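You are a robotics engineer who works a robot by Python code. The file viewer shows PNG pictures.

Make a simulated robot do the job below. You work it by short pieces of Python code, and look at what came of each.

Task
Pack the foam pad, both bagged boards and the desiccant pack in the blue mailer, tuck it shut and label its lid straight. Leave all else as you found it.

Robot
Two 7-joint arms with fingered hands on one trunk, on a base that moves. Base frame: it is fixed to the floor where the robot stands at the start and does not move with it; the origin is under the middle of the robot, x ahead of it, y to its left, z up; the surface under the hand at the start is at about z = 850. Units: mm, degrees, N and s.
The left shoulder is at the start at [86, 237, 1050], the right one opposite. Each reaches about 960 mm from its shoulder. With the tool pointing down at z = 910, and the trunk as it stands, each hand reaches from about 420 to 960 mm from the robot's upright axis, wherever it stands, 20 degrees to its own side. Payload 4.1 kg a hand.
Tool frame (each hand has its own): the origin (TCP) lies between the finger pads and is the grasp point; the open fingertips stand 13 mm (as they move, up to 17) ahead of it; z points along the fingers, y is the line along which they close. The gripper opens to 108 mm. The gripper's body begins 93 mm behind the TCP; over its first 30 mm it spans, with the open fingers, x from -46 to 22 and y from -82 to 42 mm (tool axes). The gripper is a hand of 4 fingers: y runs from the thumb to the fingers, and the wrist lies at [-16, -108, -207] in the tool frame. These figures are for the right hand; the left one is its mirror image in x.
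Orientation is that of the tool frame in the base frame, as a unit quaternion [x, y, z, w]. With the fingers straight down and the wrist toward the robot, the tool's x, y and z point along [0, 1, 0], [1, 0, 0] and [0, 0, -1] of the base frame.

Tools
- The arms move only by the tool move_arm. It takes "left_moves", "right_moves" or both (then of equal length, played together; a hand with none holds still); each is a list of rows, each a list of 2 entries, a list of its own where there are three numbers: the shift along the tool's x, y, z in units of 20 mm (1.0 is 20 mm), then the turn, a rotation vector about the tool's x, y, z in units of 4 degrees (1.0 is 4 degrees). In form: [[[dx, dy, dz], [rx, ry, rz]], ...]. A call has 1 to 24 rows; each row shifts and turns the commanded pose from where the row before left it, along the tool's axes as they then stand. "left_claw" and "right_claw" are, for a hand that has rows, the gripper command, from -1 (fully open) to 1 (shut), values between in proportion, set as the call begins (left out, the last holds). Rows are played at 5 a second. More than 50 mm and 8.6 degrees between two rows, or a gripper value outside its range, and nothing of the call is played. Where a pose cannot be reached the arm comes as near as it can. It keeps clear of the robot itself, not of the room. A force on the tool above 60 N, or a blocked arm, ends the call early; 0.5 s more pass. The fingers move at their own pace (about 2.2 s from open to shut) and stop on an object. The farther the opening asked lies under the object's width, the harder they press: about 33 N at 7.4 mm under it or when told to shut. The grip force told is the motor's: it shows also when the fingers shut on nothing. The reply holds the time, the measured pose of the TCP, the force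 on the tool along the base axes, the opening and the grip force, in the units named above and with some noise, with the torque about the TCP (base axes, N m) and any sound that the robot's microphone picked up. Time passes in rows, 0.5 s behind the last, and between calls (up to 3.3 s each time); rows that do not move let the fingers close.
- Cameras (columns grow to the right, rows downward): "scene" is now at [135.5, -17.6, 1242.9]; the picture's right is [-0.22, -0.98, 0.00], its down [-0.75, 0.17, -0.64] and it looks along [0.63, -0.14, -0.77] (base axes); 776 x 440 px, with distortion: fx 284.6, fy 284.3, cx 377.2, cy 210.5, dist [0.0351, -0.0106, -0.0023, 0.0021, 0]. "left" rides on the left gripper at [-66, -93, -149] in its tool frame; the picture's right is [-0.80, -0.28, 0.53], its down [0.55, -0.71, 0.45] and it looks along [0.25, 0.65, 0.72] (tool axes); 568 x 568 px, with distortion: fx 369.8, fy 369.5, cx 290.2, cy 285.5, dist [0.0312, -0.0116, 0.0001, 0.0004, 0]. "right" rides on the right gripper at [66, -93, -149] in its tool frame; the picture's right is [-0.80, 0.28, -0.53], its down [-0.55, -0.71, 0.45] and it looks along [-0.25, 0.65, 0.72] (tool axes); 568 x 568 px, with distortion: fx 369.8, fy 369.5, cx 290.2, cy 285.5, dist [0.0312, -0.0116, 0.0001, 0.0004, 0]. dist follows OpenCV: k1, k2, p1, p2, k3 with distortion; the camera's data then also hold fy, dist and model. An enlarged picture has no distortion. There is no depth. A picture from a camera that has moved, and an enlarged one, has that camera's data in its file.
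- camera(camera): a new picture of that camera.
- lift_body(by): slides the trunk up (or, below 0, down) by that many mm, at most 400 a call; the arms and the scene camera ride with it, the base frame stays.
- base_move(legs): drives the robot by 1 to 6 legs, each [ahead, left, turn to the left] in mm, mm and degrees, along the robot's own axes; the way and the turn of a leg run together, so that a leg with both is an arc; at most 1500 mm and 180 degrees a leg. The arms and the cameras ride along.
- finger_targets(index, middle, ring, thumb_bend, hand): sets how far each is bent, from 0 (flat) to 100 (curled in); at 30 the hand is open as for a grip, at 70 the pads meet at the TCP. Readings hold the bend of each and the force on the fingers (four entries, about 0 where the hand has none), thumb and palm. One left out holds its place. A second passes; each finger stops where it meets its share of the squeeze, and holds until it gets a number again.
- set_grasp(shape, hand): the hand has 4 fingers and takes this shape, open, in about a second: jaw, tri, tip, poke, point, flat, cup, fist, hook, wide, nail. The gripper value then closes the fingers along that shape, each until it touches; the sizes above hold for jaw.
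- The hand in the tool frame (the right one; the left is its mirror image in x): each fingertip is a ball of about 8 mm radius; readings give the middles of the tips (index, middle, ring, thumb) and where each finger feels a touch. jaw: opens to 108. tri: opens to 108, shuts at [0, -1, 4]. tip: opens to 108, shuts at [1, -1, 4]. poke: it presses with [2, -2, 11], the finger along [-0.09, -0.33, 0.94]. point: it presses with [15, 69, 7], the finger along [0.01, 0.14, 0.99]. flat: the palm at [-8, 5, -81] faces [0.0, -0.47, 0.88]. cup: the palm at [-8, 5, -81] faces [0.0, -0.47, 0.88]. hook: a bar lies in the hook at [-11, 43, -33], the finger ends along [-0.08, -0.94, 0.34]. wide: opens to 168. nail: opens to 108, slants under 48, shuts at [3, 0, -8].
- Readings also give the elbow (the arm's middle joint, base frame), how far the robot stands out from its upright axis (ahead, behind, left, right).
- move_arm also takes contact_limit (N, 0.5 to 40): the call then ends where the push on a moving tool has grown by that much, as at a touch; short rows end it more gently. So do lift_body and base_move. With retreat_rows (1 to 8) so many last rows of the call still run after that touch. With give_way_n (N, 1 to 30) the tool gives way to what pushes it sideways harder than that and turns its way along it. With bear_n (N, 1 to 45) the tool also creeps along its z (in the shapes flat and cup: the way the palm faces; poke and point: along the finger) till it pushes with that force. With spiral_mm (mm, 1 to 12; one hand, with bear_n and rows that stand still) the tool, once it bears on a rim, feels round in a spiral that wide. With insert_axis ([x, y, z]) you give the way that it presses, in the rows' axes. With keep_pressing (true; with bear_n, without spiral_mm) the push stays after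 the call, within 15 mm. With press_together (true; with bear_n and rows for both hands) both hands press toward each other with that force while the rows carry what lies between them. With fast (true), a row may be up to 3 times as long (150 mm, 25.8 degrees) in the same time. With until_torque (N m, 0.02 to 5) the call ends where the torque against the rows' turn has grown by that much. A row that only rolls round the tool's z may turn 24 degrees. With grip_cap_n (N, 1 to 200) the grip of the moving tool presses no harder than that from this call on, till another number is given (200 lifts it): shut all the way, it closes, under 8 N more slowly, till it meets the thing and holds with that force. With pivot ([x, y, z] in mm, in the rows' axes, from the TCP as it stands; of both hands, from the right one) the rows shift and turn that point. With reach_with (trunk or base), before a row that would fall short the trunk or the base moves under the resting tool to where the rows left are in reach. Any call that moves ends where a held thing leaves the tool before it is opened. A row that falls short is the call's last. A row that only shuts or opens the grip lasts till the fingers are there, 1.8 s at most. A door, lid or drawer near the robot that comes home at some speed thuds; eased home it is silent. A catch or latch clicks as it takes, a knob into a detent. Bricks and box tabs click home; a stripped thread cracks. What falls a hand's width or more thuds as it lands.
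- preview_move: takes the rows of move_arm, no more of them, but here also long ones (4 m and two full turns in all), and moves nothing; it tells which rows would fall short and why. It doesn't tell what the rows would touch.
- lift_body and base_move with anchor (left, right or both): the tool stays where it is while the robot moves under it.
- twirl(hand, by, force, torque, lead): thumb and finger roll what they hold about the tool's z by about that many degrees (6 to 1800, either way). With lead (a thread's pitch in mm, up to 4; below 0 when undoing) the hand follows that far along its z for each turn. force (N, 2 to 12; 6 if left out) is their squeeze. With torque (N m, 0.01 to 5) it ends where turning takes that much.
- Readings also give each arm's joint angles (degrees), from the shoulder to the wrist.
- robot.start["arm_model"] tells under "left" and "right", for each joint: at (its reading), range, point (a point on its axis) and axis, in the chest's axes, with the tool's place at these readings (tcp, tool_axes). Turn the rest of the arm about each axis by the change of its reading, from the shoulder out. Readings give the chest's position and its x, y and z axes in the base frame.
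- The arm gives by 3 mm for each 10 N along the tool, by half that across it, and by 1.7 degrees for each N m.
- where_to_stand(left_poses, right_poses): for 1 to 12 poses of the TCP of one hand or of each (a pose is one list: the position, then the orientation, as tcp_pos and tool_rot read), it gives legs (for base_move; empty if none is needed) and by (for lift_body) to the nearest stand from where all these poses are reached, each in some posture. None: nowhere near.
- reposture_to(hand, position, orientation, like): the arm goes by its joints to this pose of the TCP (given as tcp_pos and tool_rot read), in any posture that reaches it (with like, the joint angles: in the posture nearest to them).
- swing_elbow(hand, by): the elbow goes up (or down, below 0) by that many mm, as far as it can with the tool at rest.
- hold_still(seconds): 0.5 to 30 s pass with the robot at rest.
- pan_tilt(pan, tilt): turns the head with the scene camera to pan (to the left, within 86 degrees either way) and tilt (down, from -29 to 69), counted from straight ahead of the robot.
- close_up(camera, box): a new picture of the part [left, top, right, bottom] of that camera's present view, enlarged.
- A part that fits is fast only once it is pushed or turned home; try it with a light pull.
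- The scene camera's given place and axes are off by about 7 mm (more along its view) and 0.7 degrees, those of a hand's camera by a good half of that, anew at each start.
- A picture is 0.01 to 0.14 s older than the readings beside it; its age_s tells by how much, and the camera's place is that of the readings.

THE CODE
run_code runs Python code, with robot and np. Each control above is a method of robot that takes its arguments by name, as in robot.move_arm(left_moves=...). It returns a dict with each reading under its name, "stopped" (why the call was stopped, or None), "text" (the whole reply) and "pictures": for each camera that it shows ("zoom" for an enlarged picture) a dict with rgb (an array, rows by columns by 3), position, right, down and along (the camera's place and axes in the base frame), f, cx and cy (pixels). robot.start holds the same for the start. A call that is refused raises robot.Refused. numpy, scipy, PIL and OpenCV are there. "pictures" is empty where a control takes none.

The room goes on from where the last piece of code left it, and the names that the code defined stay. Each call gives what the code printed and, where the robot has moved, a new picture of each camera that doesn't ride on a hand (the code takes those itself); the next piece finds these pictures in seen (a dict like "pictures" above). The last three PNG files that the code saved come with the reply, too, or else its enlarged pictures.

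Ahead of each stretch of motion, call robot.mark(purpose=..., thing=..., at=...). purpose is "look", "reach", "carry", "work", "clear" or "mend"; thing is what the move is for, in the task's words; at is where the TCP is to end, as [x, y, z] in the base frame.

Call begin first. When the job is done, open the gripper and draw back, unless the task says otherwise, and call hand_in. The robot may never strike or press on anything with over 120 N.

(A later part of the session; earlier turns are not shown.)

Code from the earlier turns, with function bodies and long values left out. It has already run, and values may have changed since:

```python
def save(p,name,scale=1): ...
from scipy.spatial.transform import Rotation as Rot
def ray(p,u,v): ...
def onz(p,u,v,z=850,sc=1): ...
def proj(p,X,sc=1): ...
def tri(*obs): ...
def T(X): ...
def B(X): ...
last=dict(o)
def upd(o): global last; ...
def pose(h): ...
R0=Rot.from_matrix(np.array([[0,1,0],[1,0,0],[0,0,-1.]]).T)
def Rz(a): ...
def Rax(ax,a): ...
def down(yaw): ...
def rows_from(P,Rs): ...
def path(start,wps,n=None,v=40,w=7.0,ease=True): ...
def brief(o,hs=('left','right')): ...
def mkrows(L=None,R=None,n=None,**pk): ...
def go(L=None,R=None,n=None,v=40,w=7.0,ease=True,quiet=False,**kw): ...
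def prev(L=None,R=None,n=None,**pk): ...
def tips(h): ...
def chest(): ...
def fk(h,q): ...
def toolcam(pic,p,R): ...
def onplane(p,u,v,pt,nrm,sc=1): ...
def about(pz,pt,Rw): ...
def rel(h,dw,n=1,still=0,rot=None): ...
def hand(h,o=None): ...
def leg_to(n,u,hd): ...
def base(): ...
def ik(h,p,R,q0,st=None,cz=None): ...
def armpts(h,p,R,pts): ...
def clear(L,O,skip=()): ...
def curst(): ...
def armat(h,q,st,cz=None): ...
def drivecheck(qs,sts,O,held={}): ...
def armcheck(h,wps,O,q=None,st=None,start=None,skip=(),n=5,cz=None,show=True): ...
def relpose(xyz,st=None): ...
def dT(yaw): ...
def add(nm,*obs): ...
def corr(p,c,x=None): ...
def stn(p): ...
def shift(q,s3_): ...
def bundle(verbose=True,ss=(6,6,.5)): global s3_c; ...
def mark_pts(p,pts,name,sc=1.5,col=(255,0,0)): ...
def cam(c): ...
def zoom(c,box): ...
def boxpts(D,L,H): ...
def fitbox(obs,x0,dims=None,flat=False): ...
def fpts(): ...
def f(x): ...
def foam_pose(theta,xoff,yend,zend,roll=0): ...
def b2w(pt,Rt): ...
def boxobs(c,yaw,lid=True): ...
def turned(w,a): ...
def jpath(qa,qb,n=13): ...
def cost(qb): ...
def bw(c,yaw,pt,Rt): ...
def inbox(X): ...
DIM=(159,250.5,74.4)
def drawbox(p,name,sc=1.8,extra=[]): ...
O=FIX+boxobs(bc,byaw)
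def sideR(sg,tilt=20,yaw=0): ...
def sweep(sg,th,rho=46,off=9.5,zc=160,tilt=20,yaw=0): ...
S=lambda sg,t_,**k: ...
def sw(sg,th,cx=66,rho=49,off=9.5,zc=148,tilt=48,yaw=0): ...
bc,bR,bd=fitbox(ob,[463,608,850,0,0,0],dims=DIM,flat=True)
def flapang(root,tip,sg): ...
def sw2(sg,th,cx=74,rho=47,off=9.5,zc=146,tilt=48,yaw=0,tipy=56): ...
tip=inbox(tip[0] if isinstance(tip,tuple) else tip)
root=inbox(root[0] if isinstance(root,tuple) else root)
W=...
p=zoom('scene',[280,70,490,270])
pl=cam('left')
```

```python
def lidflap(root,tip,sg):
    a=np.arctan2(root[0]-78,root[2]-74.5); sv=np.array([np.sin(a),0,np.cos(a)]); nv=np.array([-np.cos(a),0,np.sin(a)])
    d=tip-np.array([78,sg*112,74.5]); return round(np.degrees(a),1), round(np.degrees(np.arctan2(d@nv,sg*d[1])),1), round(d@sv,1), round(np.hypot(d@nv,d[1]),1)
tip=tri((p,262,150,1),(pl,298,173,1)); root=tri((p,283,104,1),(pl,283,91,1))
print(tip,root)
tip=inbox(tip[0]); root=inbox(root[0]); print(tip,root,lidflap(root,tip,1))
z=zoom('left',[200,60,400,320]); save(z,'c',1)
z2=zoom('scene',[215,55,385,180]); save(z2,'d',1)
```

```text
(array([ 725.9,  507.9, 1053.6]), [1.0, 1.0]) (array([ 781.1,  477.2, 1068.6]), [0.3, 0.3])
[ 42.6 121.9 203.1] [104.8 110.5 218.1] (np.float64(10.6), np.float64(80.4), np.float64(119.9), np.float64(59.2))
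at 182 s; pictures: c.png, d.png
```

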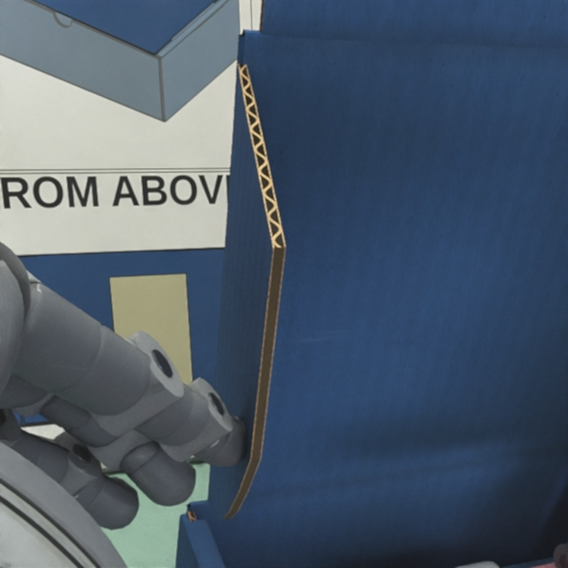

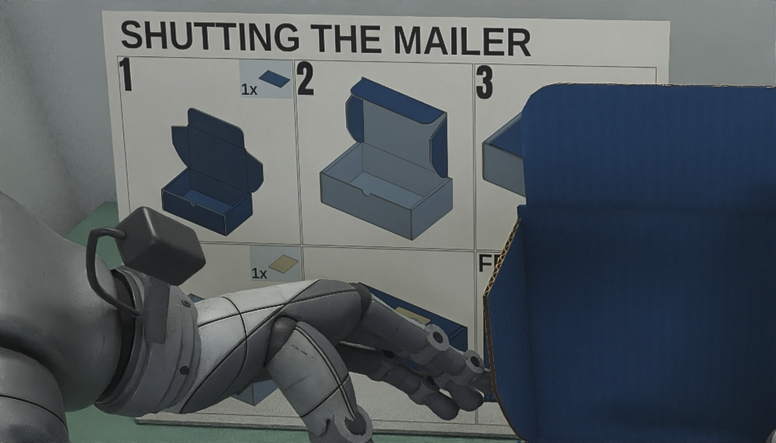

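```python
def Ry(a): return Rot.from_euler('y',a,degrees=True)
def lidpt(s,nn,y,lean):
    a=np.radians(lean); return np.array([78,y,74.5])+s*np.array([np.sin(a),0,np.cos(a)])+nn*np.array([-np.cos(a),0,np.sin(a)])
def tsw(sg,th,r=45,s=62,lean=8,tilt=40,yaw=0,off=9.5,tt=None):
    t=np.radians(th); P=lidpt(s,r*np.sin(t)-off*np.cos(t),sg*(112+r*np.cos(t)+off*np.sin(t)),lean)
    Rt=Ry(lean)*sideR(sg,tilt,yaw); tt=np.array([sg*8,-61.7,1.8]) if tt is None else np.array(tt)
    return b2w(P-Rt.apply(tt),Rt)
def pinchpose(sg,r=32,s=64,lean=8,tilt=40):
    Rt=Ry(lean)*sideR(sg,tilt,0); return b2w(lidpt(s,1.5,sg*(112-r),lean)-Rt.apply([0,0,3]),Rt)
for tilt in (40,35):
    W=[b2w(np.array([30,150,143]),Ry(4)*sideR(1,44,-1)),tsw(1,70,42,off=22,tilt=tilt),tsw(1,105,45,tilt=tilt),pinchpose(1,tilt=tilt)]
    q=armcheck('left',W,O,skip=('mailer','lid','tuck'))
    print([inbox(w[0]).round(0) for w in W])
Wg=[b2w(np.array([60,150,130]),sideR(1,45,0)),b2w(np.array([0,135,60]),sideR(1,45,0)),b2w(np.array([0,98,22]),sideR(1,45,0))]
armcheck('left',Wg,O,q=q,start=W[-1],skip=('mailer','lid','tuck'))
print(robot.start['arm_model']['left'])
```

```text
left T [483.2 761.  993.5] q [ 47.  71. -42. 123.  69. -46.  83.] err 0.0 elbow [ 130. 1148. 1077.] (122, 'upper', 'wallL')
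left T [570.5 757.7 989.5] q [ 55.  61. -44. 104.  79. -47.  73.] err 0.0 elbow [ 187. 1104. 1066.] (77, 'fing', 'cardL')
left T [558.1 719.7 991.4] q [ 55.  59. -46. 108.  73. -48.  80.] err 0.0 elbow [ 197. 1094. 1058.] (79, 'fing', 'cardL')
left T [541.5 695.6 990.5] q [ 55.  58. -46. 112.  67. -49.  86.] err 0.0 elbow [ 199. 1089. 1051.] (93, 'fing', 'cardL')
[array([ 30., 150., 143.]), array([117., 143., 139.]), array([103., 106., 141.]), array([ 86.,  82., 140.])]
left T [483.2 761.  993.5] q [ 47.  71. -42. 123.  69. -46.  83.] err 0.0 elbow [ 130. 1148. 1077.] (122, 'upper', 'wallL')
left T [570.5 758.4 989.8] q [ 52.  62. -43. 104.  81. -43.  72.] err 0.0 elbow [ 180. 1108. 1056.] (77, 'fing', 'cardL')
left T [558.2 720.4 991.7] q [ 53.  59. -44. 108.  73. -44.  81.] err 0.0 elbow [ 189. 1098. 1047.] (80, 'fing', 'cardL')
left T [541.5 695.7 990.3] q [ 52.  58. -44. 112.  67. -45.  87.] err 0.0 elbow [ 190. 1093. 1038.] (93, 'fing', 'cardL')
[array([ 30., 150., 143.]), array([117., 144., 139.]), array([103., 106., 141.]), array([ 86.,  82., 140.])]
left T [513.2 762.2 980.5] q [ 47.  68. -43. 119.  62. -44.  82.] err 0.0 elbow [ 142. 1137. 1060.] (112, 'fing', 'cardL')
left T [453.8 744.9 910.5] q [ 34.  65. -43. 127.  46. -43.  89.] err 0.0 elbow [ 103. 1143. 1005.] (50, 'fing', 'table')
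left T [455.3 707.9 872.5] q [ 33.  57. -46. 125.  37. -45.  91.] err 0.0 elbow [ 116. 1114.  960.] (12, 'fing', 'table')
{'at': [45.77, 67.41, -15.26, 133.83, 66.22, -102.68, 58.69], 'range': [[-66.0, 170.0], [-23.0, 147.0], [-147.0, 147.0], [2.0, 144.0], [-164.0, 164.0], [-115.0, 115.0], [-172.0, 172.0]], 'point': [[65.7, 165.1, 0.7], [81.2, 236.8, 7.0], [134.0, 336.3, -15.6], [282.8, 558.2, -53.2], [339.6, 482.8, 3.7], [444.6, 329.6, 145.7], [478.0, 329.7, 102.0]], 'axis': [[0.0012, -0.9552, -0.296], [0.6946, -0.2121, 0.6874], [-0.4593, -0.8662, 0.1969], [0.3513, -0.3808, -0.8553], [-0.2704, 0.8334, -0.482], [-0.6786, -0.5201, -0.5186], [-0.6069, -0.0007, 0.7948]], 'slides': [False, False, False, False, False, False, False], 'tcp': [554.1, 313.6, -60.6], 'tool_axes': [[-0.0008, 1.0, 0.0003], [1.0, 0.0008, 0.0064], [0.0064, 0.0003, -1.0]]}
at 182 s; pictures: none, as the robot has not moved
```

```python
W=[b2w(np.array([40,156,143]),Ry(4)*sideR(1,43,-1)),b2w(np.array([90,154,140]),Ry(7)*sideR(1,39,0)),tsw(1,68,42,off=22,tilt=38)]
robot.mark(purpose='reach',thing='left side flap of the mailer lid',at=list(W[-1][0]))
o=go(L=W,v=28)
print([inbox(t).round(0) for t in tips('left')], last['left_touch'], last['left_bend'])
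p=zoom('scene',[280,70,490,270]); save(p,'a',1)
pl=cam('left'); save(pl,'b',1)
```

```text
t 184.3 stopped: None
left T [572.5 760.1 988.7] base [806.  505.8 988.7] F_T [-0.3 -0.8  0.2] w 104.7 gf 0.1 ff [0.0, 0.0, 0.1, 0.0, 0.1, 0.0] J [53.4, 62.0, -43.3, 104.7, 80.0, -45.3, 72.8]
  >> left joints allow a turn about the tool's z of: [120.0, -130.0]
[array([181., 136., 135.]), array([178., 149., 119.]), array([179., 162., 109.]), array([ 57., 149., 139.])] [[-12.8, 57.5, 11.9], [5.0, 68.8, 4.2], None, None] [30.0, 30.0, 30.0, 31.0]
at 184 s; pictures: scene, a.png, b.png
```

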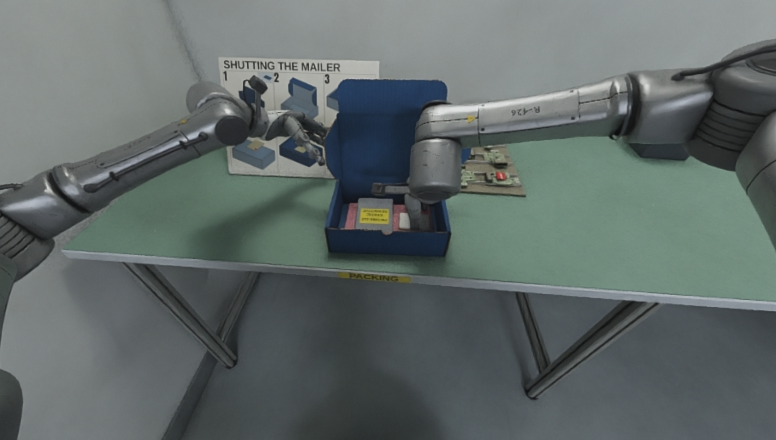

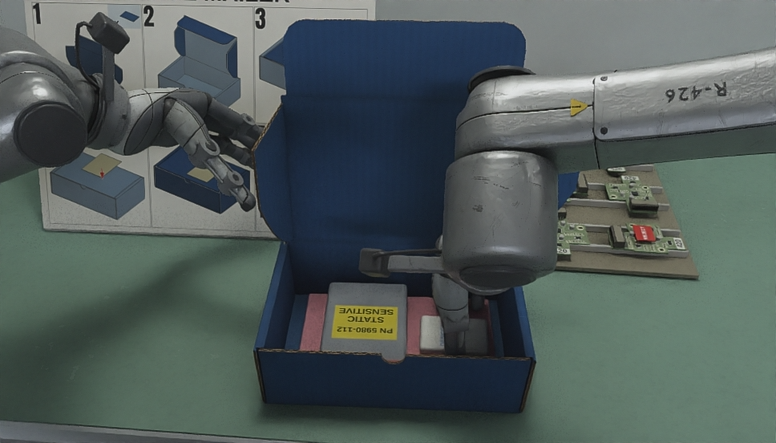

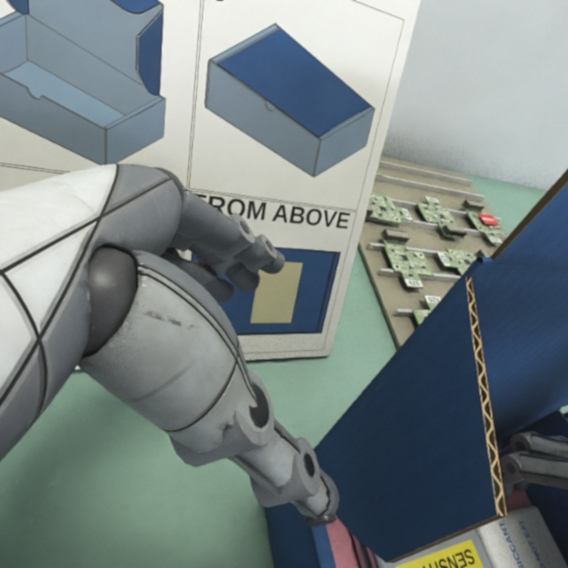

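```python
tip=tri((p,253,151,1),(pl,502,515,1)); root=tri((p,283,104,1),(pl,469,279,1))
print(tip,root)
tip=inbox(tip[0]); root=inbox(root[0]); print(tip,root,lidflap(root,tip,1))
```

```text
(array([ 726.3,  516.4, 1053.7]), [1.4, 1.4]) (array([ 780. ,  477.6, 1068.2]), [1.1, 1.1])
[ 40.3 130.1 203.2] [103.7 110.4 217.7] (np.float64(10.2), np.float64(73.2), np.float64(120.0), np.float64(62.5))
at 184 s; pictures: none, as the robot has not moved
```

```python
W=[tsw(1,80,45,lean=10,tilt=38),tsw(1,108,45,lean=10,tilt=38)]
P=pinchpose(1,lean=11,tilt=38)
robot.mark(purpose='work',thing='left side flap of the mailer lid',at=list(P[0]))
o=go(L=W,v=14,quiet=True)
a=np.array(pose('left')[0]); b=np.array(P[0]); ab=inbox(a); bb=inbox(b); print(ab,bb)
mid=b2w(np.array([ab[0]*0.6+bb[0]*0.4, ab[1]*0.3+bb[1]*0.7, (ab[2]+bb[2])/2]),Ry(10.5)*sideR(1,38,0))
o=go(L=[mid,P],n=11,ease=False,left_claw=1,grip_cap_n=9)
print([inbox(t).round(0) for t in tips('left')], last['left_touch'], last['left_bend'])
p=zoom('scene',[280,70,490,270]); save(p,'a',1)
pl=cam('left'); save(pl,'b',1)
```

```text
[106.3 103.6 141.3] [ 89.1  82.4 139.4]
t 188.4 stopped: None
left T [543.8 695.8 990.3] base [756.2 456.  990.3] F_T [ 0.1  2.2 -0.7] w 58.7 gf 0.1 ff [0.1, 0.0, 0.0, 0.0, 1.0, 0.1] J [55.8, 58.8, -46.6, 111.0, 71.6, -48.3, 86.6]
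  >> left joints allow a turn about the tool's z of: [150.0, -140.0]
[array([113.,  74., 140.]), array([109.,  85., 125.]), array([108.,  99., 114.]), array([ 36.,  85., 144.])] [None, None, None, [1.6, -48.1, 7.0]] [57.0, 59.0, 57.0, 40.0]
at 189 s; pictures: scene, a.png, b.png
```

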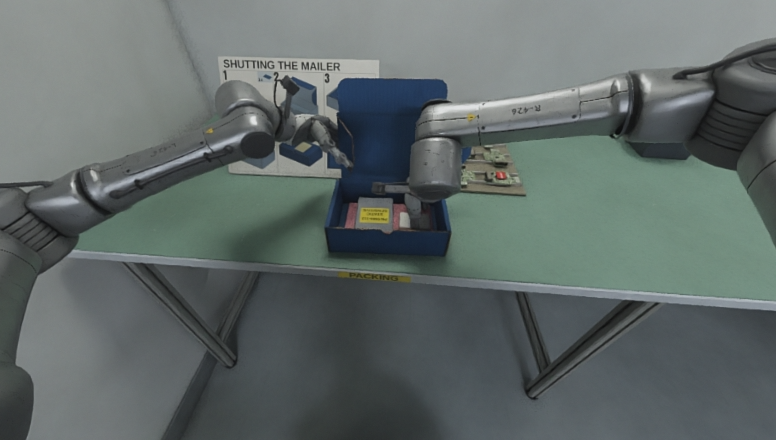

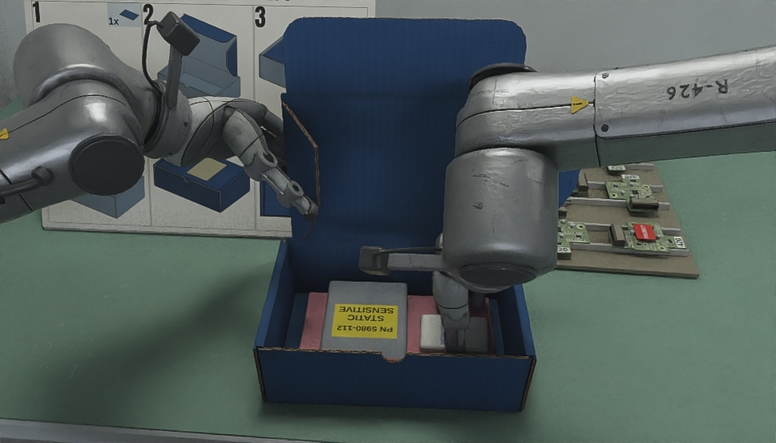

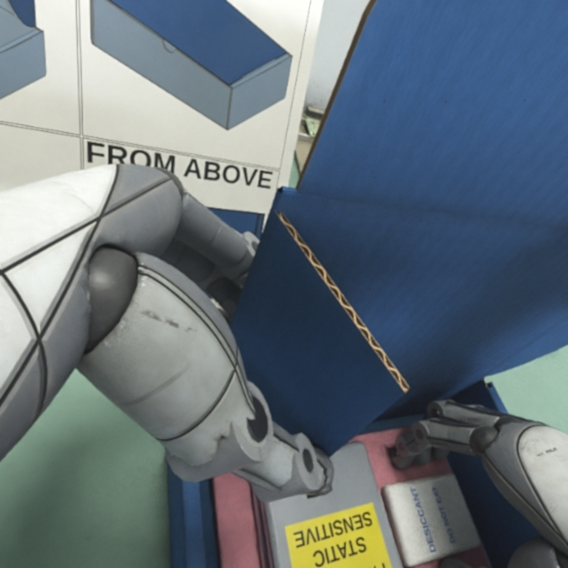

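```python
o=upd(robot.hold_still(seconds=1.0)); brief(o,['left'])
print([inbox(t).round(0) for t in tips('left')], last['left_touch'], last['left_bend'])
p=zoom('scene',[280,70,490,270]); save(p,'a',1)
pl=cam('left'); save(pl,'b',1)
```

```text
t 190.0 stopped: None
left T [544.8 695.  989.1] base [756.9 454.9 989.1] F_T [ 0.8 -0.8  0.3] w 25.1 gf 9.0 ff [2.2, 0.6, 0.6, 0.0, 1.7, 0.0] J [55.8, 58.7, -46.6, 111.0, 71.5, -48.3, 86.6]
[array([ 94.,  74., 142.]), array([ 95.,  86., 127.]), array([ 95.,  99., 115.]), array([ 50.,  82., 141.])] [[-7.2, -0.8, 3.6], [10.2, 0.9, 4.3], [27.5, 3.3, 0.4], [0.9, -35.3, 6.7]] [71.0, 70.0, 69.0, 49.0]
at 191 s; pictures: scene, a.png, b.png
```

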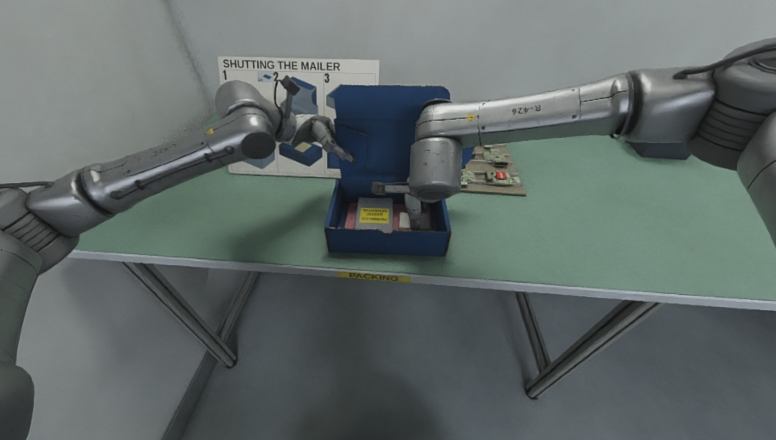

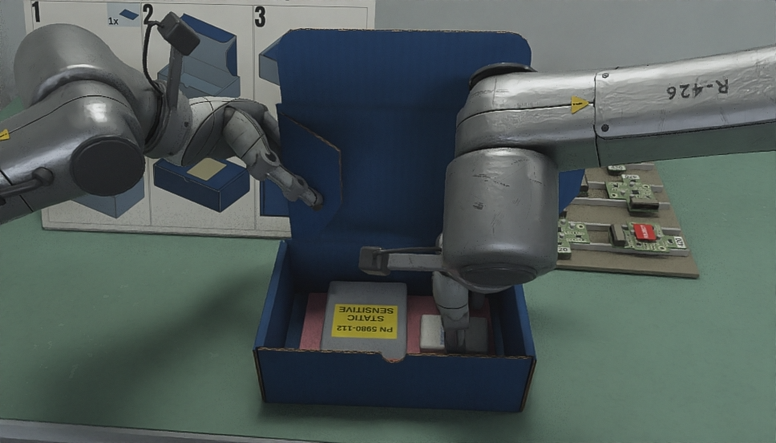

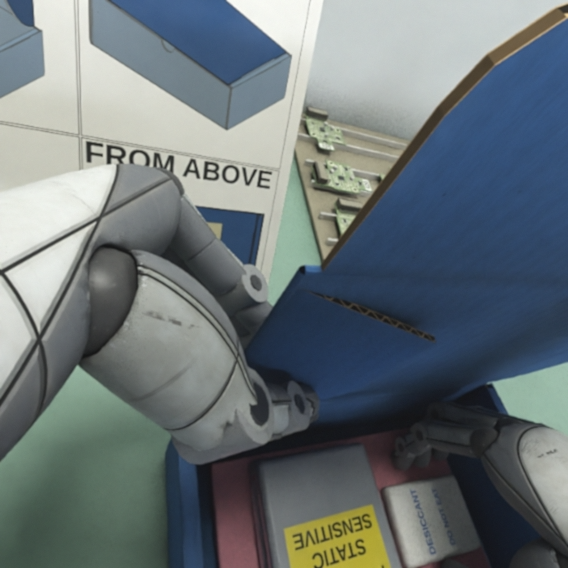

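```python
o=robot.camera(camera='left'); print(o.keys()); print(o['text'][:1500])
p=zoom('scene',[280,70,490,270]); save(p,'a',1)
pl=cam('left'); save(pl,'b',1)
```

```text
dict_keys(['stopped', 'text', 'taken', 'pictures'])
taken
at 191 s; pictures: a.png, b.png
```

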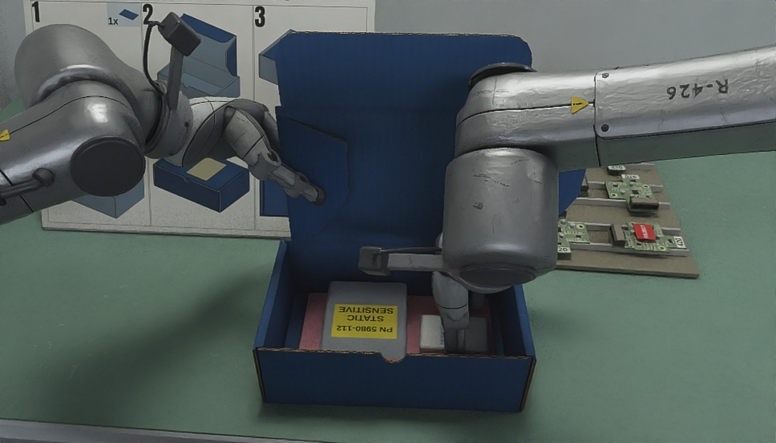

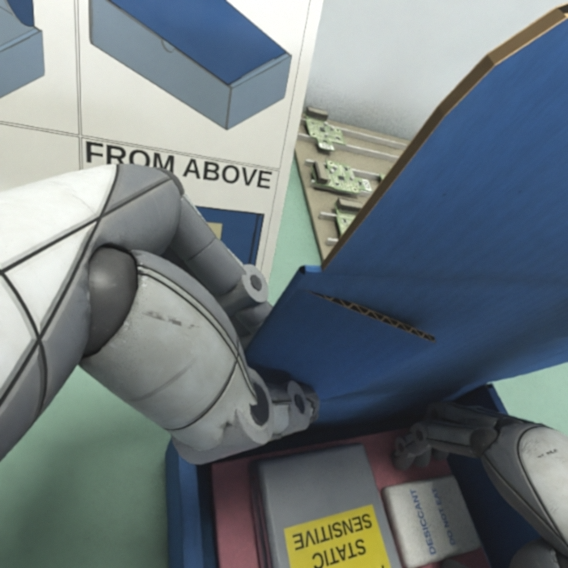

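```python
tip=tri((p,347,140,1),(pl,435,339,1)); root=tri((p,284,117,1),(pl,313,294,1))
print(tip,root)
tip=inbox(tip[0]); root=inbox(root[0]); print(tip,root,lidflap(root,tip,1))
o=upd(robot.hold_still(seconds=0.5)); brief(o)
print([inbox(t).round(0) for t in tips('left')], last['left_touch'], last['left_bend'])
```

```text
(array([ 727.4,  429.8, 1047.6]), [2.3, 2.3]) (array([ 752.1,  482. , 1066.7]), [1.7, 1.7])
[ 69.1  48.4 197.1] [ 75.7 105.7 216.2] (np.float64(-0.9), np.float64(173.8), np.float64(122.7), np.float64(64.0))
t 191.7 stopped: None
left T [544.8 694.9 989.3] base [756.8 454.8 989.3] F_T [0.9 0.  0.6] w 4.2 gf 6.1 ff [0.8, 2.7, 0.1, 0.1, 2.1, 0.0] J [55.8, 58.7, -46.6, 111.1, 71.3, -48.3, 86.8]
right T [463.2 553.1 877.5] base [630.  351.5 877.5] F_T [ 0.4  0.3 12.9] w 58.5 gf 0.9 ff [3.0, 1.9, 0.0, 0.1, 7.5, 0.0] J [94.5, 42.0, -89.9, 102.6, -120.9, 70.4, -89.1]
[array([ 86.,  75., 144.]), array([ 85.,  86., 129.]), array([ 91.,  99., 116.]), array([ 64.,  81., 141.])] [[-5.6, -11.3, 3.3], [10.7, -8.7, 4.6], None, [0.3, -17.9, 1.9]] [72.0, 72.0, 70.0, 55.0]
at 192 s; pictures: scene
```

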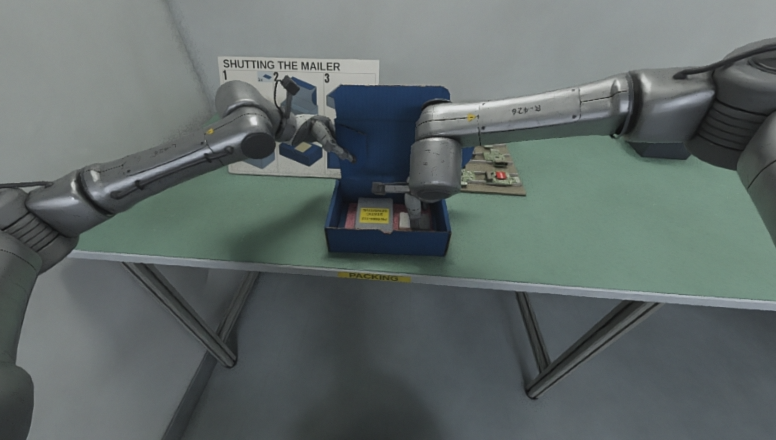

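```python
W=[b2w(np.array([93,100,140]),Ry(8)*sideR(1,38,0)),b2w(np.array([90,135,139]),Ry(4)*sideR(1,40,0)),b2w(np.array([70,168,130]),Ry(0)*sideR(1,43,0))]
robot.mark(purpose='clear',thing='left side flap of the mailer lid',at=list(W[-1][0]))
o=go(L=W,n=11,left_claw=-1)
print([inbox(t).round(0) for t in tips('left')], last['left_touch'], last['left_bend'])
p=zoom('scene',[280,70,490,270]); save(p,'a',1)
pl=cam('left'); save(pl,'b',1)
```

```text
t 194.3 stopped: None
left T [521.1 779.5 981.2] base [764.9 542.3 981.2] F_T [ 0.1 -0.2  0.4] w 103.6 gf 0.0 ff [0.0, 0.1, 0.0, 0.0, 0.0, 0.1] J [46.3, 69.6, -42.6, 117.6, 67.0, -41.1, 79.1]
  >> left joints allow a turn about the tool's z of: [20.0, -160.0]
[array([131., 159., 135.]), array([130., 171., 119.]), array([131., 185., 109.]), array([  7., 170., 125.])] [[-5.6, -11.3, 3.3], [10.7, -8.7, 4.6], None, [0.3, -17.9, 1.9]] [30.0, 30.0, 30.0, 32.0]
at 194 s; pictures: scene, a.png, b.png
```

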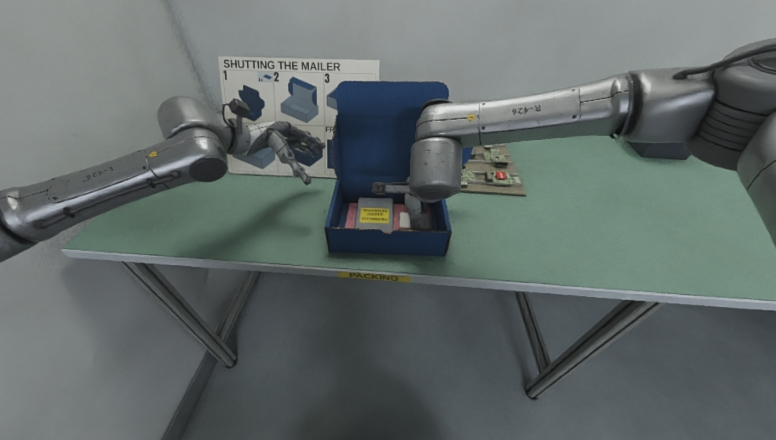

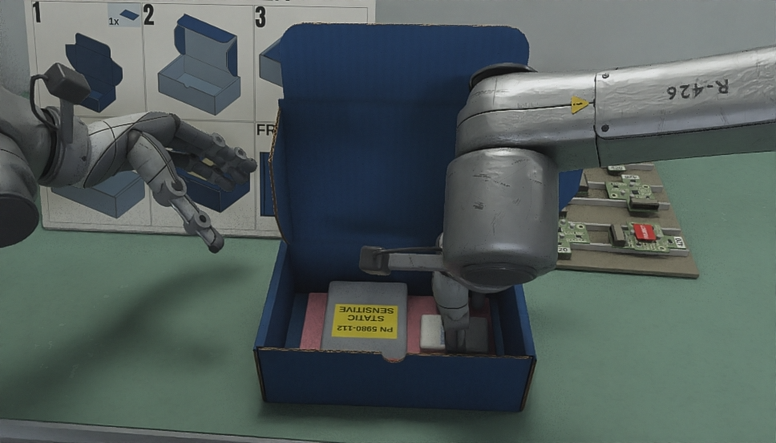

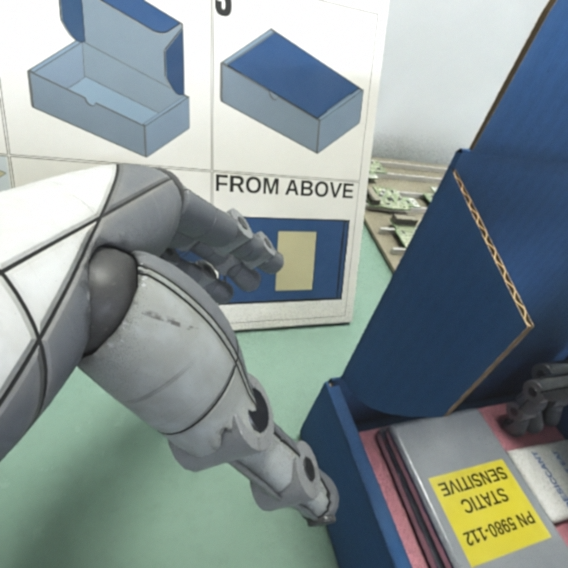

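```python
tip=tri((p,272,161,1),(pl,531,326,1)); root=tri((p,280,112,1),(pl,455,172,1))
print(tip,root)
tip=inbox(tip[0]); root=inbox(root[0]); print(tip,root,lidflap(root,tip,1))
z=zoom('left',[270,340,510,568]); 
drawbox(z,'c') if False else save(z,'c',1)
```

```text
(array([ 706.8,  502.2, 1051. ]), [0.3, 0.3]) (array([ 765.6,  482.7, 1069.2]), [2.0, 2.0])
[ 26.4 110.4 200.5] [ 88.3 110.7 218.7] (np.float64(4.1), np.float64(91.5), np.float64(122.0), np.float64(60.5))
at 194 s; pictures: c.png
```

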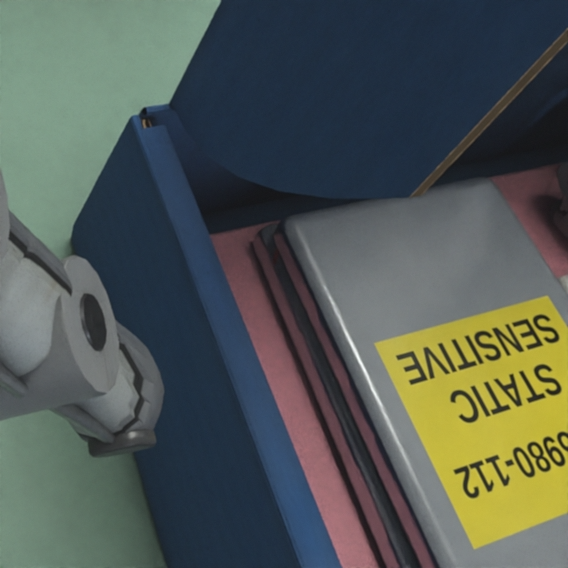

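```python
obs=[('FLt',p,254,348,1),('FRt',p,536,357,1),('FLb',p,263,402,1),('FRb',p,523,412,1),('BLb',z,70,245,1)]
print(bc,bR.as_euler('xyz',degrees=True))
nb=fitbox(obs,[459,610,850.5,2.2,0,0,159,250.5,74.4],dims=DIM,flat=True)
P=boxpts(*bd)
for k in ('BLt','BLb','FLt','FLb'): print(k,P[k],proj(z,B(bc+bR.apply(P[k])),1)[0].round(0))
print(last['right_fingertips'])
```

```text
[459.1 610.  850.5] [0.  0.  2.2]
fit [458.  609.3 850.5   2.2   0.    0.  159.  250.5  74.4] rms mm 0.9
BLt [79.5, 125.25, 74.4] [134. 124.]
BLb [79.5, 125.25, 0] [ 69. 241.]
FLt [-79.5, 125.25, 74.4] [ 485. 1041.]
FLb [-79.5, 125.25, 0] [288. 974.]
[[8.7, 37.8, 4.2], [-9.3, 37.5, 4.7], [-27.7, 41.1, 0.4], [-3.0, -36.2, 2.6]]
at 194 s; pictures: none, as the robot has not moved
```

```python
bc=np.array([458.6,609.7,850.5])
robot.mark(purpose='reach',thing='blue mailer (left end, to hold it)',at=list(b2w(np.array([0,100,30]),sideR(1,45,0))[0]))
o=upd(robot.set_grasp(shape='wide',hand='left'))
W=[b2w(np.array([25,158,92]),sideR(1,44,0)),b2w(np.array([0,135,60]),sideR(1,45,0))]
o=go(L=W,v=32,left_claw=-1)
print(last['left_fingertips'],[inbox(t).round(0) for t in tips('left')], last['left_bend'])
p=zoom('scene',[270,150,400,270]); save(p,'a',1)
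pl=cam('left'); save(pl,'b',1)
```

```text
t 196.6 stopped: None
left T [455.3 746.6 909.8] base [691.7 535.1 909.8] F_T [-0.   0.1 -0.2] w 167.8 gf 0.0 ff [0.1, 0.1, 0.0, 0.0, 0.1, 0.0] J [33.9, 66.2, -43.3, 128.2, 45.0, -42.7, 90.2]
  >> left joints allow a turn about the tool's z of: [30.0, -110.0]
[[-9.3, 91.4, -18.8], [10.1, 91.4, -18.7], [28.0, 92.7, -23.9], [10.3, -89.8, -15.3]] [array([ 93., 144.,  79.]), array([ 93., 157.,  66.]), array([ 95., 174.,  57.]), array([-88., 155.,  63.])] [12.0, 14.0, 10.0, 0.0]
at 197 s; pictures: scene, a.png, b.png
```

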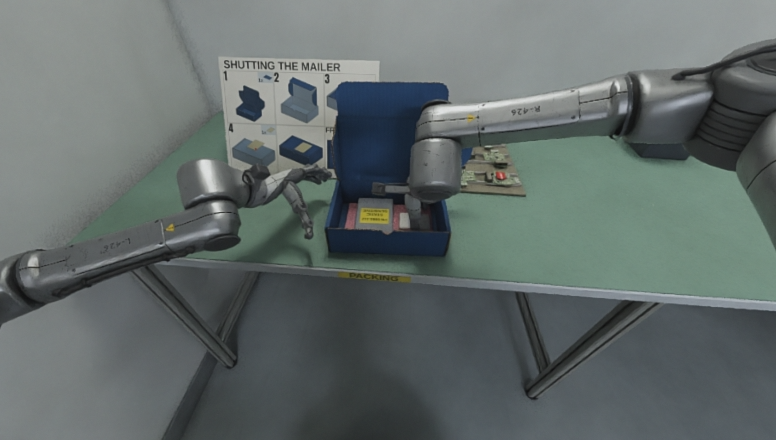

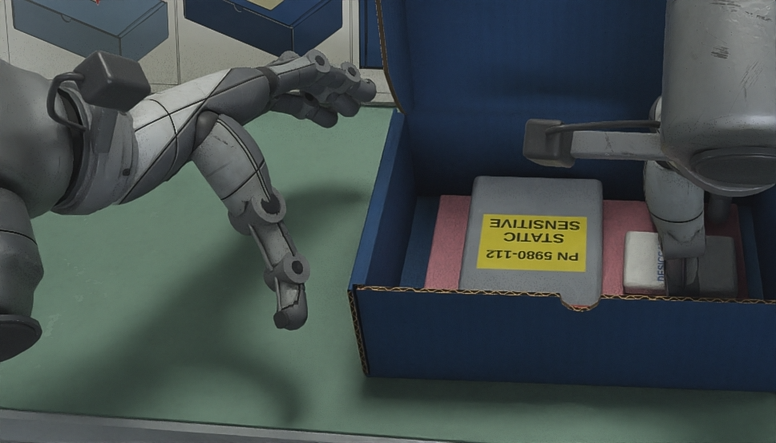

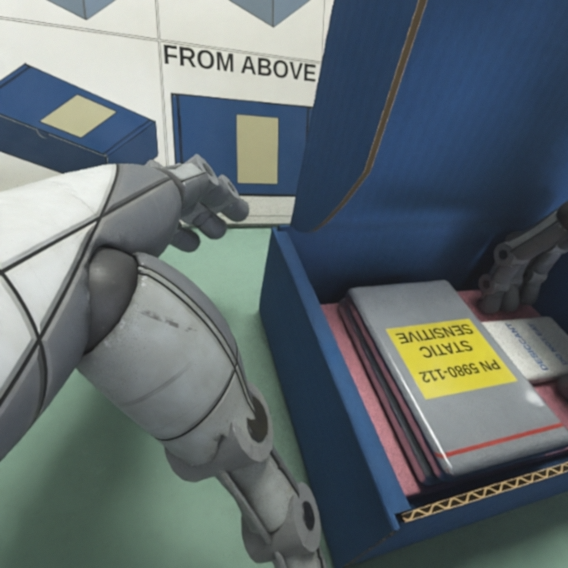

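```python
pp,RR=pose('left')
for nm,a,b in (('IP',(296,267),(308,516)),('MCP',(270,206),(258,421)),('idxtip',(366,90),(238,208)),('idxDIP',(351,72),(229,186)),('idxPIP',(320,60),(204,166))):
    X,e=tri((p,*a,1),(pl,*b,1)); print(nm,e,'box',inbox(X).round(0),'tool',RR.inv().apply(X-pp).round(0))
```

```text
IP [0.1, 0.1] box [-67. 155.  77.] tool [  0. -69. -25.]
MCP [0.2, 0.2] box [-46. 169. 102.] tool [ -7. -48. -54.]
idxtip [0.8, 0.8] box [ 99. 145.  76.] tool [ -6.  97. -17.]
idxDIP [1.1, 1.1] box [ 96. 152.  93.] tool [-13.  94. -34.]
idxPIP [1.6, 1.6] box [ 84. 167. 111.] tool [-15.  82. -58.]
at 197 s; pictures: none, as the robot has not moved
```

```python
ti=np.array([-9,61.3,4.0]); tt=np.array([8,-61.7,1.8])
Rs=sideR(1,45,0)
Rrim=Rot.align_vectors([[1,0,0],Rs.apply([0,0,1])],[(ti-tt)/np.linalg.norm(ti-tt),[0,0,1]],weights=[100,1])[0]
def rim(dz,y=123.3): return b2w(np.array([0,y,82.4+dz])-Rrim.apply((ti+tt)/2),Rrim)
W=[b2w(np.array([0,140,88]),sideR(1,45,0)),rim(14,127),rim(7)]
armcheck('left',W,O,skip=('mailer','lid','tuck'))
robot.mark(purpose='reach',thing='blue mailer (left rim, to hold it)',at=list(rim(0)[0]))
o=go(L=W,n=8,left_claw=1-2*106/168)
print(last['left_fingertips'],[inbox(t).round(1) for t in tips('left')], last['left_bend'])
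p=zoom('scene',[270,150,400,270]); save(p,'a',1)
pl=cam('left'); save(pl,'b',1)
```

```text
left T [453.1 749.6 938.5] q [ 37.  68. -42. 129.  49. -44.  90.] err 0.0 elbow [ 106. 1150. 1029.] (55, 'fing', 'table')
left T [453.6 739.  948.6] q [ 39.  66. -42. 131.  48. -53. 100.] err 0.0 elbow [ 122. 1141. 1026.] (79, 'fing', 'table')
left T [453.8 735.3 941.6] q [ 39.  65. -43. 130.  46. -53. 100.] err 0.0 elbow [ 124. 1138. 1020.] (77, 'fing', 'table')
t 198.7 stopped: None
left T [452.6 734.5 941.2] base [684.8 524.7 941.2] F_T [-0.3 -0.3 -0.5] w 107.8 gf 1.1 ff [0.0, 0.0, 0.0, 0.0, 0.0, 0.0] J [38.2, 65.3, -42.1, 131.5, 45.7, -53.2, 100.3]
  >> left joints allow a turn about the tool's z of: [40.0, -100.0]
[[-8.9, 60.0, 3.4], [10.3, 60.6, 3.9], [27.7, 60.8, 0.1], [7.0, -60.2, 1.7]] [array([ 59.6, 122.7,  89.9]), array([ 57.7, 135.8,  76. ]), array([ 55.5, 150.7,  66.5]), array([-61.7, 122.2,  89.2])] [31.0, 31.0, 31.0, 31.0]
at 199 s; pictures: scene, a.png, b.png
```

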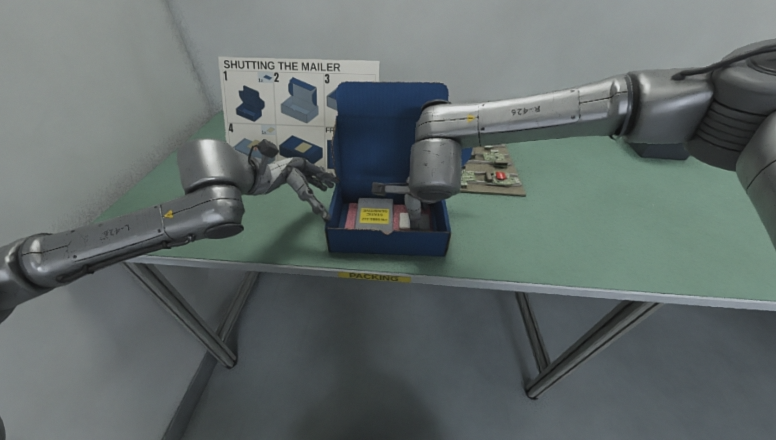

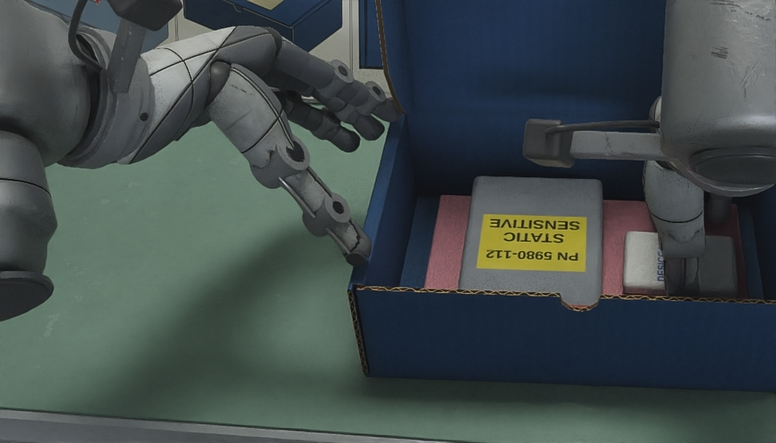

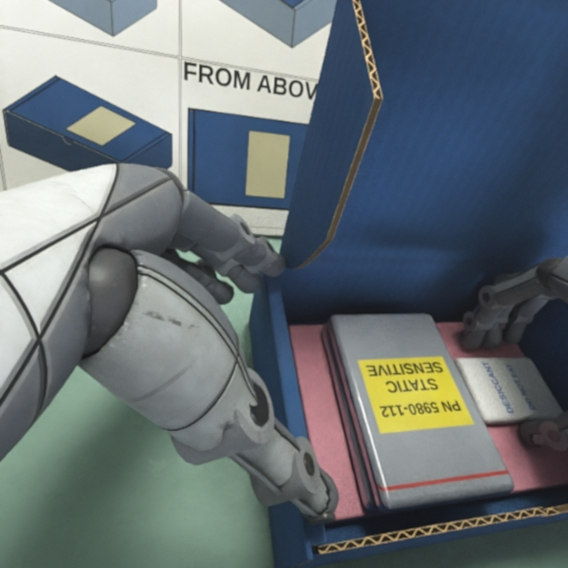

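```python
robot.mark(purpose='work',thing='blue mailer (held down by its left rim)',at=list(rim(-3)[0]))
o=go(L=[rim(-9,123.6)],n=8,ease=False,contact_limit=14)
print(last['left_fingertips'],[inbox(t).round(1) for t in tips('left')], last['left_bend'],last['left_touch'],last['left_torque'])
p=zoom('scene',[270,150,400,270]); save(p,'a',1)
pl=cam('left'); save(pl,'b',1)
```

```text
t 201.0 stopped: stopped in row 8 (left hand): the force on the tool changed by as much as was asked; the commanded pose now lies on the row's line, as far along as the tool got
left T [454.4 736.2 934.9] base [687.1 525.7 934.9] F_T [ 0.8 -1.   3.4] w 104.4 gf 0.0 ff [1.6, 0.1, 0.0, 0.0, 1.0, 0.0] J [37.9, 65.0, -42.1, 130.8, 46.4, -52.8, 100.0]
  >> left joints allow a turn about the tool's z of: [40.0, -100.0]
  >> stopped in row 8 (left hand): the force on the tool changed by as much as was asked; the commanded pose now lies on the row's line, as far along as the tool got
[[-8.2, 59.6, 4.7], [9.8, 61.5, 4.0], [27.7, 60.8, 0.1], [7.0, -60.2, 1.7]] [array([ 60.9, 123.9,  81.3]), array([ 60.2, 137.1,  68.9]), array([ 57. , 152.2,  59.1]), array([-59.9, 123.8,  83.9])] [31.0, 31.0, 31.0, 32.0] [[-4.2, 58.6, 8.3], None, None, [13.6, -64.6, 7.9]] [-0.05, -0.03, -0.07]
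at 201 s; pictures: scene, a.png, b.png
```

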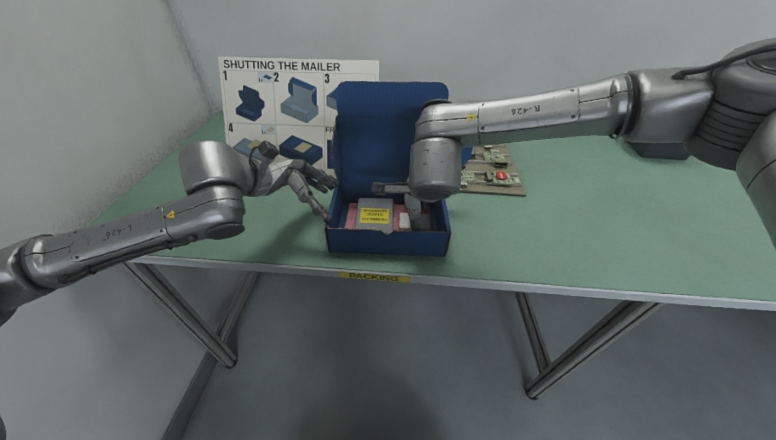

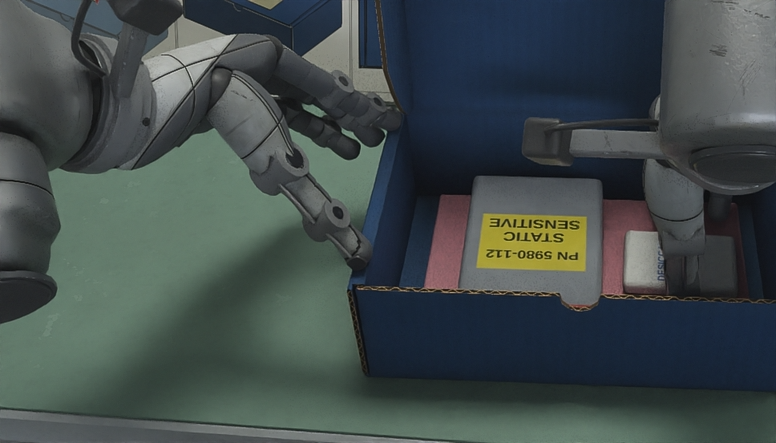

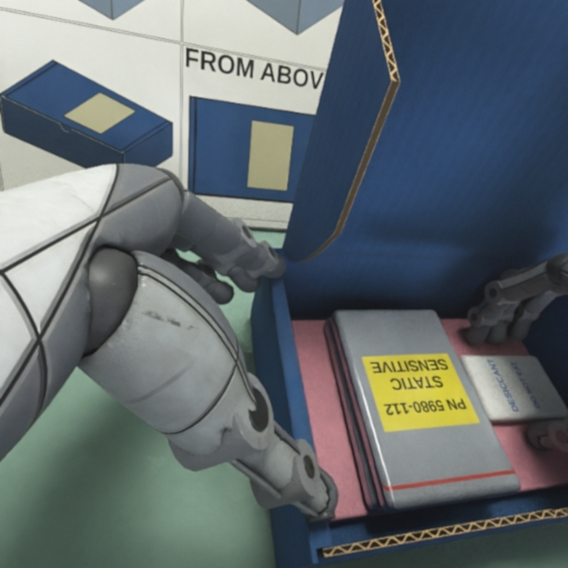

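```python
d=B(bc+bR.apply([0,-0.8,-6.0]))-B(bc)
pp,RR=pose('left'); row=[list(RR.inv().apply(d)/20/3),[0,0,0]]
o=upd(robot.move_arm(left_moves=[row]*3)); brief(o)
print(last['left_fingertips'],[inbox(t).round(1) for t in tips('left')], last['left_bend'],last['left_touch'],last['left_torque'])
```

```text
t 202.1 stopped: None
left T [453.5 735.5 933.6] base [686.  525.3 933.6] F_T [ 2.6  0.8 15.5] w 104.3 gf 0.1 ff [1.7, 0.0, 0.1, 0.0, 13.8, 0.1] J [38.2, 64.8, -42.4, 130.6, 46.9, -53.2, 99.9]
right T [463.4 552.8 877.7] base [630.1 351.1 877.7] F_T [0.2 0.2 2.5] w 61.1 gf 0.4 ff [0.4, 1.2, 0.1, 0.0, 0.8, 0.1] J [94.4, 41.8, -90.0, 102.3, -120.9, 70.4, -89.3]
  >> left joints allow a turn about the tool's z of: [50.0, -90.0]
[[-9.3, 63.8, 3.1], [9.8, 61.5, 4.0], [27.7, 60.8, 0.1], [7.3, -60.3, 2.1]] [array([ 64.3, 124.1,  80.8]), array([ 59.1, 136.5,  67. ]), array([ 55.7, 151.7,  57.3]), array([-60.9, 122.9,  82.8])] [28.0, 31.0, 31.0, 33.0] [[-5.9, 63.7, 8.0], None, None, [14.2, -67.3, 7.5]] [0.24, 0.77, 0.06]
at 202 s; pictures: scene
```

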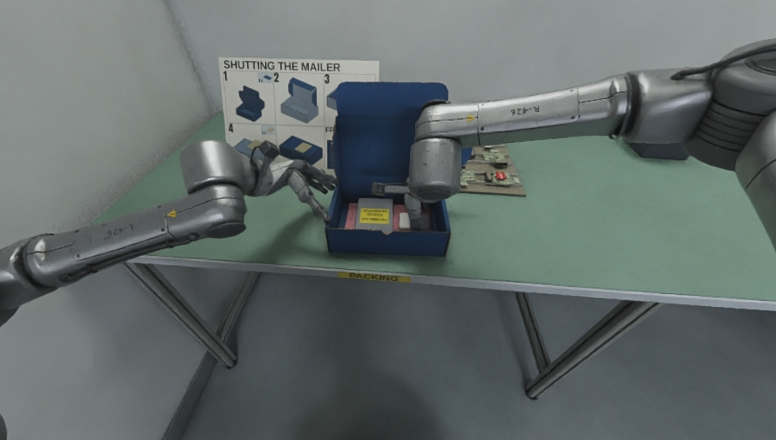

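```python
TT=[-5,-48,2.3]
def sR(t): return sideR(-1,t,0)
print((sR(90).inv()*R0).magnitude())
WA=[b2w(np.array([-2,-56,70]),sR(90)),b2w(np.array([-2,-85,125]),sR(80)),b2w(np.array([0,-160,150]),sR(58)),b2w(np.array([20,-212,153]),sR(44)),b2w(np.array([100,-212,153]),sR(38)),b2w(np.array([148,-190,152]),sR(38)),tsw(-1,0,56,s=74,lean=4,tilt=38,off=18,tt=TT)]
q=armcheck('right',WA,O,skip=('mailer','lid','tuck'))
WB=[tsw(-1,th,r,s=s,lean=l,tilt=38,tt=TT) for th,r,s,l in ((15,56,74,2),(40,55,73,-2),(65,52,71,-2),(90,47,68,0),(110,42,66,2))]
q=armcheck('right',WB,O,q=q,start=WA[-1],skip=('mailer','lid','tuck'))
PP=pinchpose(-1,lean=8,tilt=38)
print([inbox(w[0]).round(0) for w in WA+WB+[PP]])
def tuckpose(lean,pitch,r=35,y=-30):
    C=lidpt(155,0,y,lean); Rt=Ry(-pitch)*R0
    return b2w(C+Rt.apply([0,0,-r-3]),Rt)
WC=[PP,b2w(np.array([90,-165,150]),sR(42)),b2w(np.array([85,-160,280]),sR(65)),b2w(np.array([92,-70,330]),sR(88)),tuckpose(4,-4),tuckpose(12,25),tuckpose(22,52),tuckpose(30,75)]
q=armcheck('right',WC,O,q=q,start=WB[-1],skip=('lid','tuck'))
print([inbox(w[0]).round(0) for w in WC]); print(WC[-1][1].apply([0,0,1]))
```

```text
6.123233995736766e-17
right T [458.8 553.7 920.5] q [  97.   44.  -88.  103. -116.   70.  -95.] err 0.0 elbow [ 294.  224. 1236.] (44, 'fing', 'table')
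right T [459.9 524.7 975.5] q [  96.   56.  -84.  106. -110.   62.  -99.] err 0.0 elbow [ 259.  159. 1249.] (89, 'fing', 'table')
right T [ 464.9  449.8 1000.5] q [  83.   74.  -78.  107.  -95.   38. -114.] err 0.0 elbow [ 174.   52. 1215.] (131, 'fing', 'rack')
right T [ 486.9  398.6 1003.5] q [  66.   79.  -69.  100.  -68.   27. -143.] err 0.0 elbow [ 135.   17. 1161.] (124, 'fing', 'rack')
right T [ 566.8  401.8 1003.5] q [  62.   67.  -62.   83.  -57.   31. -158.] err 0.0 elbow [ 182.   51. 1110.] (105, 'fing', 'rack')
right T [ 613.9  425.6 1002.5] q [  66.   60.  -63.   73.  -56.   34. -160.] err 0.0 elbow [ 221.   88. 1101.] (104, 'fing', 'rack')
right T [614.4 448.9 999.6] q [  69.   58.  -66.   71.  -58.   36. -155.] err 0.0 elbow [ 235.  103. 1110.] (98, 'fing', 'rack')
right T [ 588.5  447.4 1002.8] q [  68.   62.  -67.   79.  -60.   32. -152.] err 0.0 elbow [ 217.   82. 1115.] (99, 'fing', 'rack')
right T [ 559.9  454.6 1004. ] q [  67.   65.  -68.   87.  -64.   25. -148.] err 0.0 elbow [ 199.   64. 1123.] (104, 'fing', 'rack')
right T [ 544.3  471.6 1001.5] q [  69.   66.  -71.   91.  -69.   22. -141.] err 0.0 elbow [ 200.   65. 1134.] (105, 'fing', 'rack')
right T [542.2 492.6 998.4] q [  72.   65.  -74.   91.  -71.   22. -135.] err 0.0 elbow [ 212.   76. 1143.] (101, 'fing', 'rack')
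right T [548.4 507.8 996.1] q [  74.   62.  -75.   89.  -71.   23. -133.] err 0.0 elbow [ 225.   89. 1144.] (96, 'fing', 'rack')
[array([ -2., -56.,  70.]), array([ -2., -85., 125.]), array([  -0., -160.,  150.]), array([  20., -212.,  153.]), array([ 100., -212.,  153.]), array([ 148., -190.,  152.]), array([ 149., -167.,  149.]), array([ 123., -167.,  152.]), array([  95., -159.,  154.]), array([  80., -141.,  151.]), array([  79., -120.,  148.]), array([  86., -105.,  146.]), array([ 86., -82., 140.])]
right T [547.4 530.7 990.4] q [  77.   59.  -78.   86.  -70.   27. -129.] err 0.0 elbow [ 241.  109. 1149.] (59, 'fing', 'mailer')
right T [ 555.   448.3 1000.5] q [  71.   67.  -72.   88.  -67.   27. -144.] err 0.0 elbow [ 200.   65. 1143.] (63, 'fing', 'mailer')
right T [ 549.8  453.1 1130.5] q [  98.   66.  -79.   84.  -79.   54. -132.] err 0.0 elbow [ 216.  111. 1270.] (117, 'fing', 'mailer')
right T [ 553.3  543.4 1180.5] q [ 115.   46.  -86.   71.  -88.   73. -130.] err 0.0 elbow [ 256.  247. 1346.] (184, 'fing', 'cardL')
right T [ 551.2  583.3 1117.5] q [ 113.   39.  -88.   69.  -88.   73. -127.] err 0.0 elbow [ 278.  285. 1324.] (131, 'fing', 'cardL')
right T [ 553.9  583.4 1111.1] q [ 116.   44.  -92.   96. -123.   66.  -93.] err 0.0 elbow [ 260.  259. 1346.] (135, 'fing', 'cardL')
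right T [ 565.8  583.9 1092.1] q [ 111.   40.  -97.  111. -162.   83.  -68.] err 0.0 elbow [ 283.  277. 1310.] (131, 'thumb', 'mailer')
right T [ 578.5  584.4 1069.1] q [ 125.   11. -135.  103. -163.  100.  -24.] err 0.0 elbow [ 261.  472. 1330.] (39, 'fore', 'mailer')
[array([ 86., -82., 140.]), array([  90., -165.,  150.]), array([  85., -160.,  280.]), array([ 92., -70., 330.]), array([ 91., -30., 267.]), array([ 94., -30., 261.]), array([106., -30., 242.]), array([119., -30., 219.])]
[ 0.9 -0.3 -0.3]
at 202 s; pictures: none, as the robot has not moved
```

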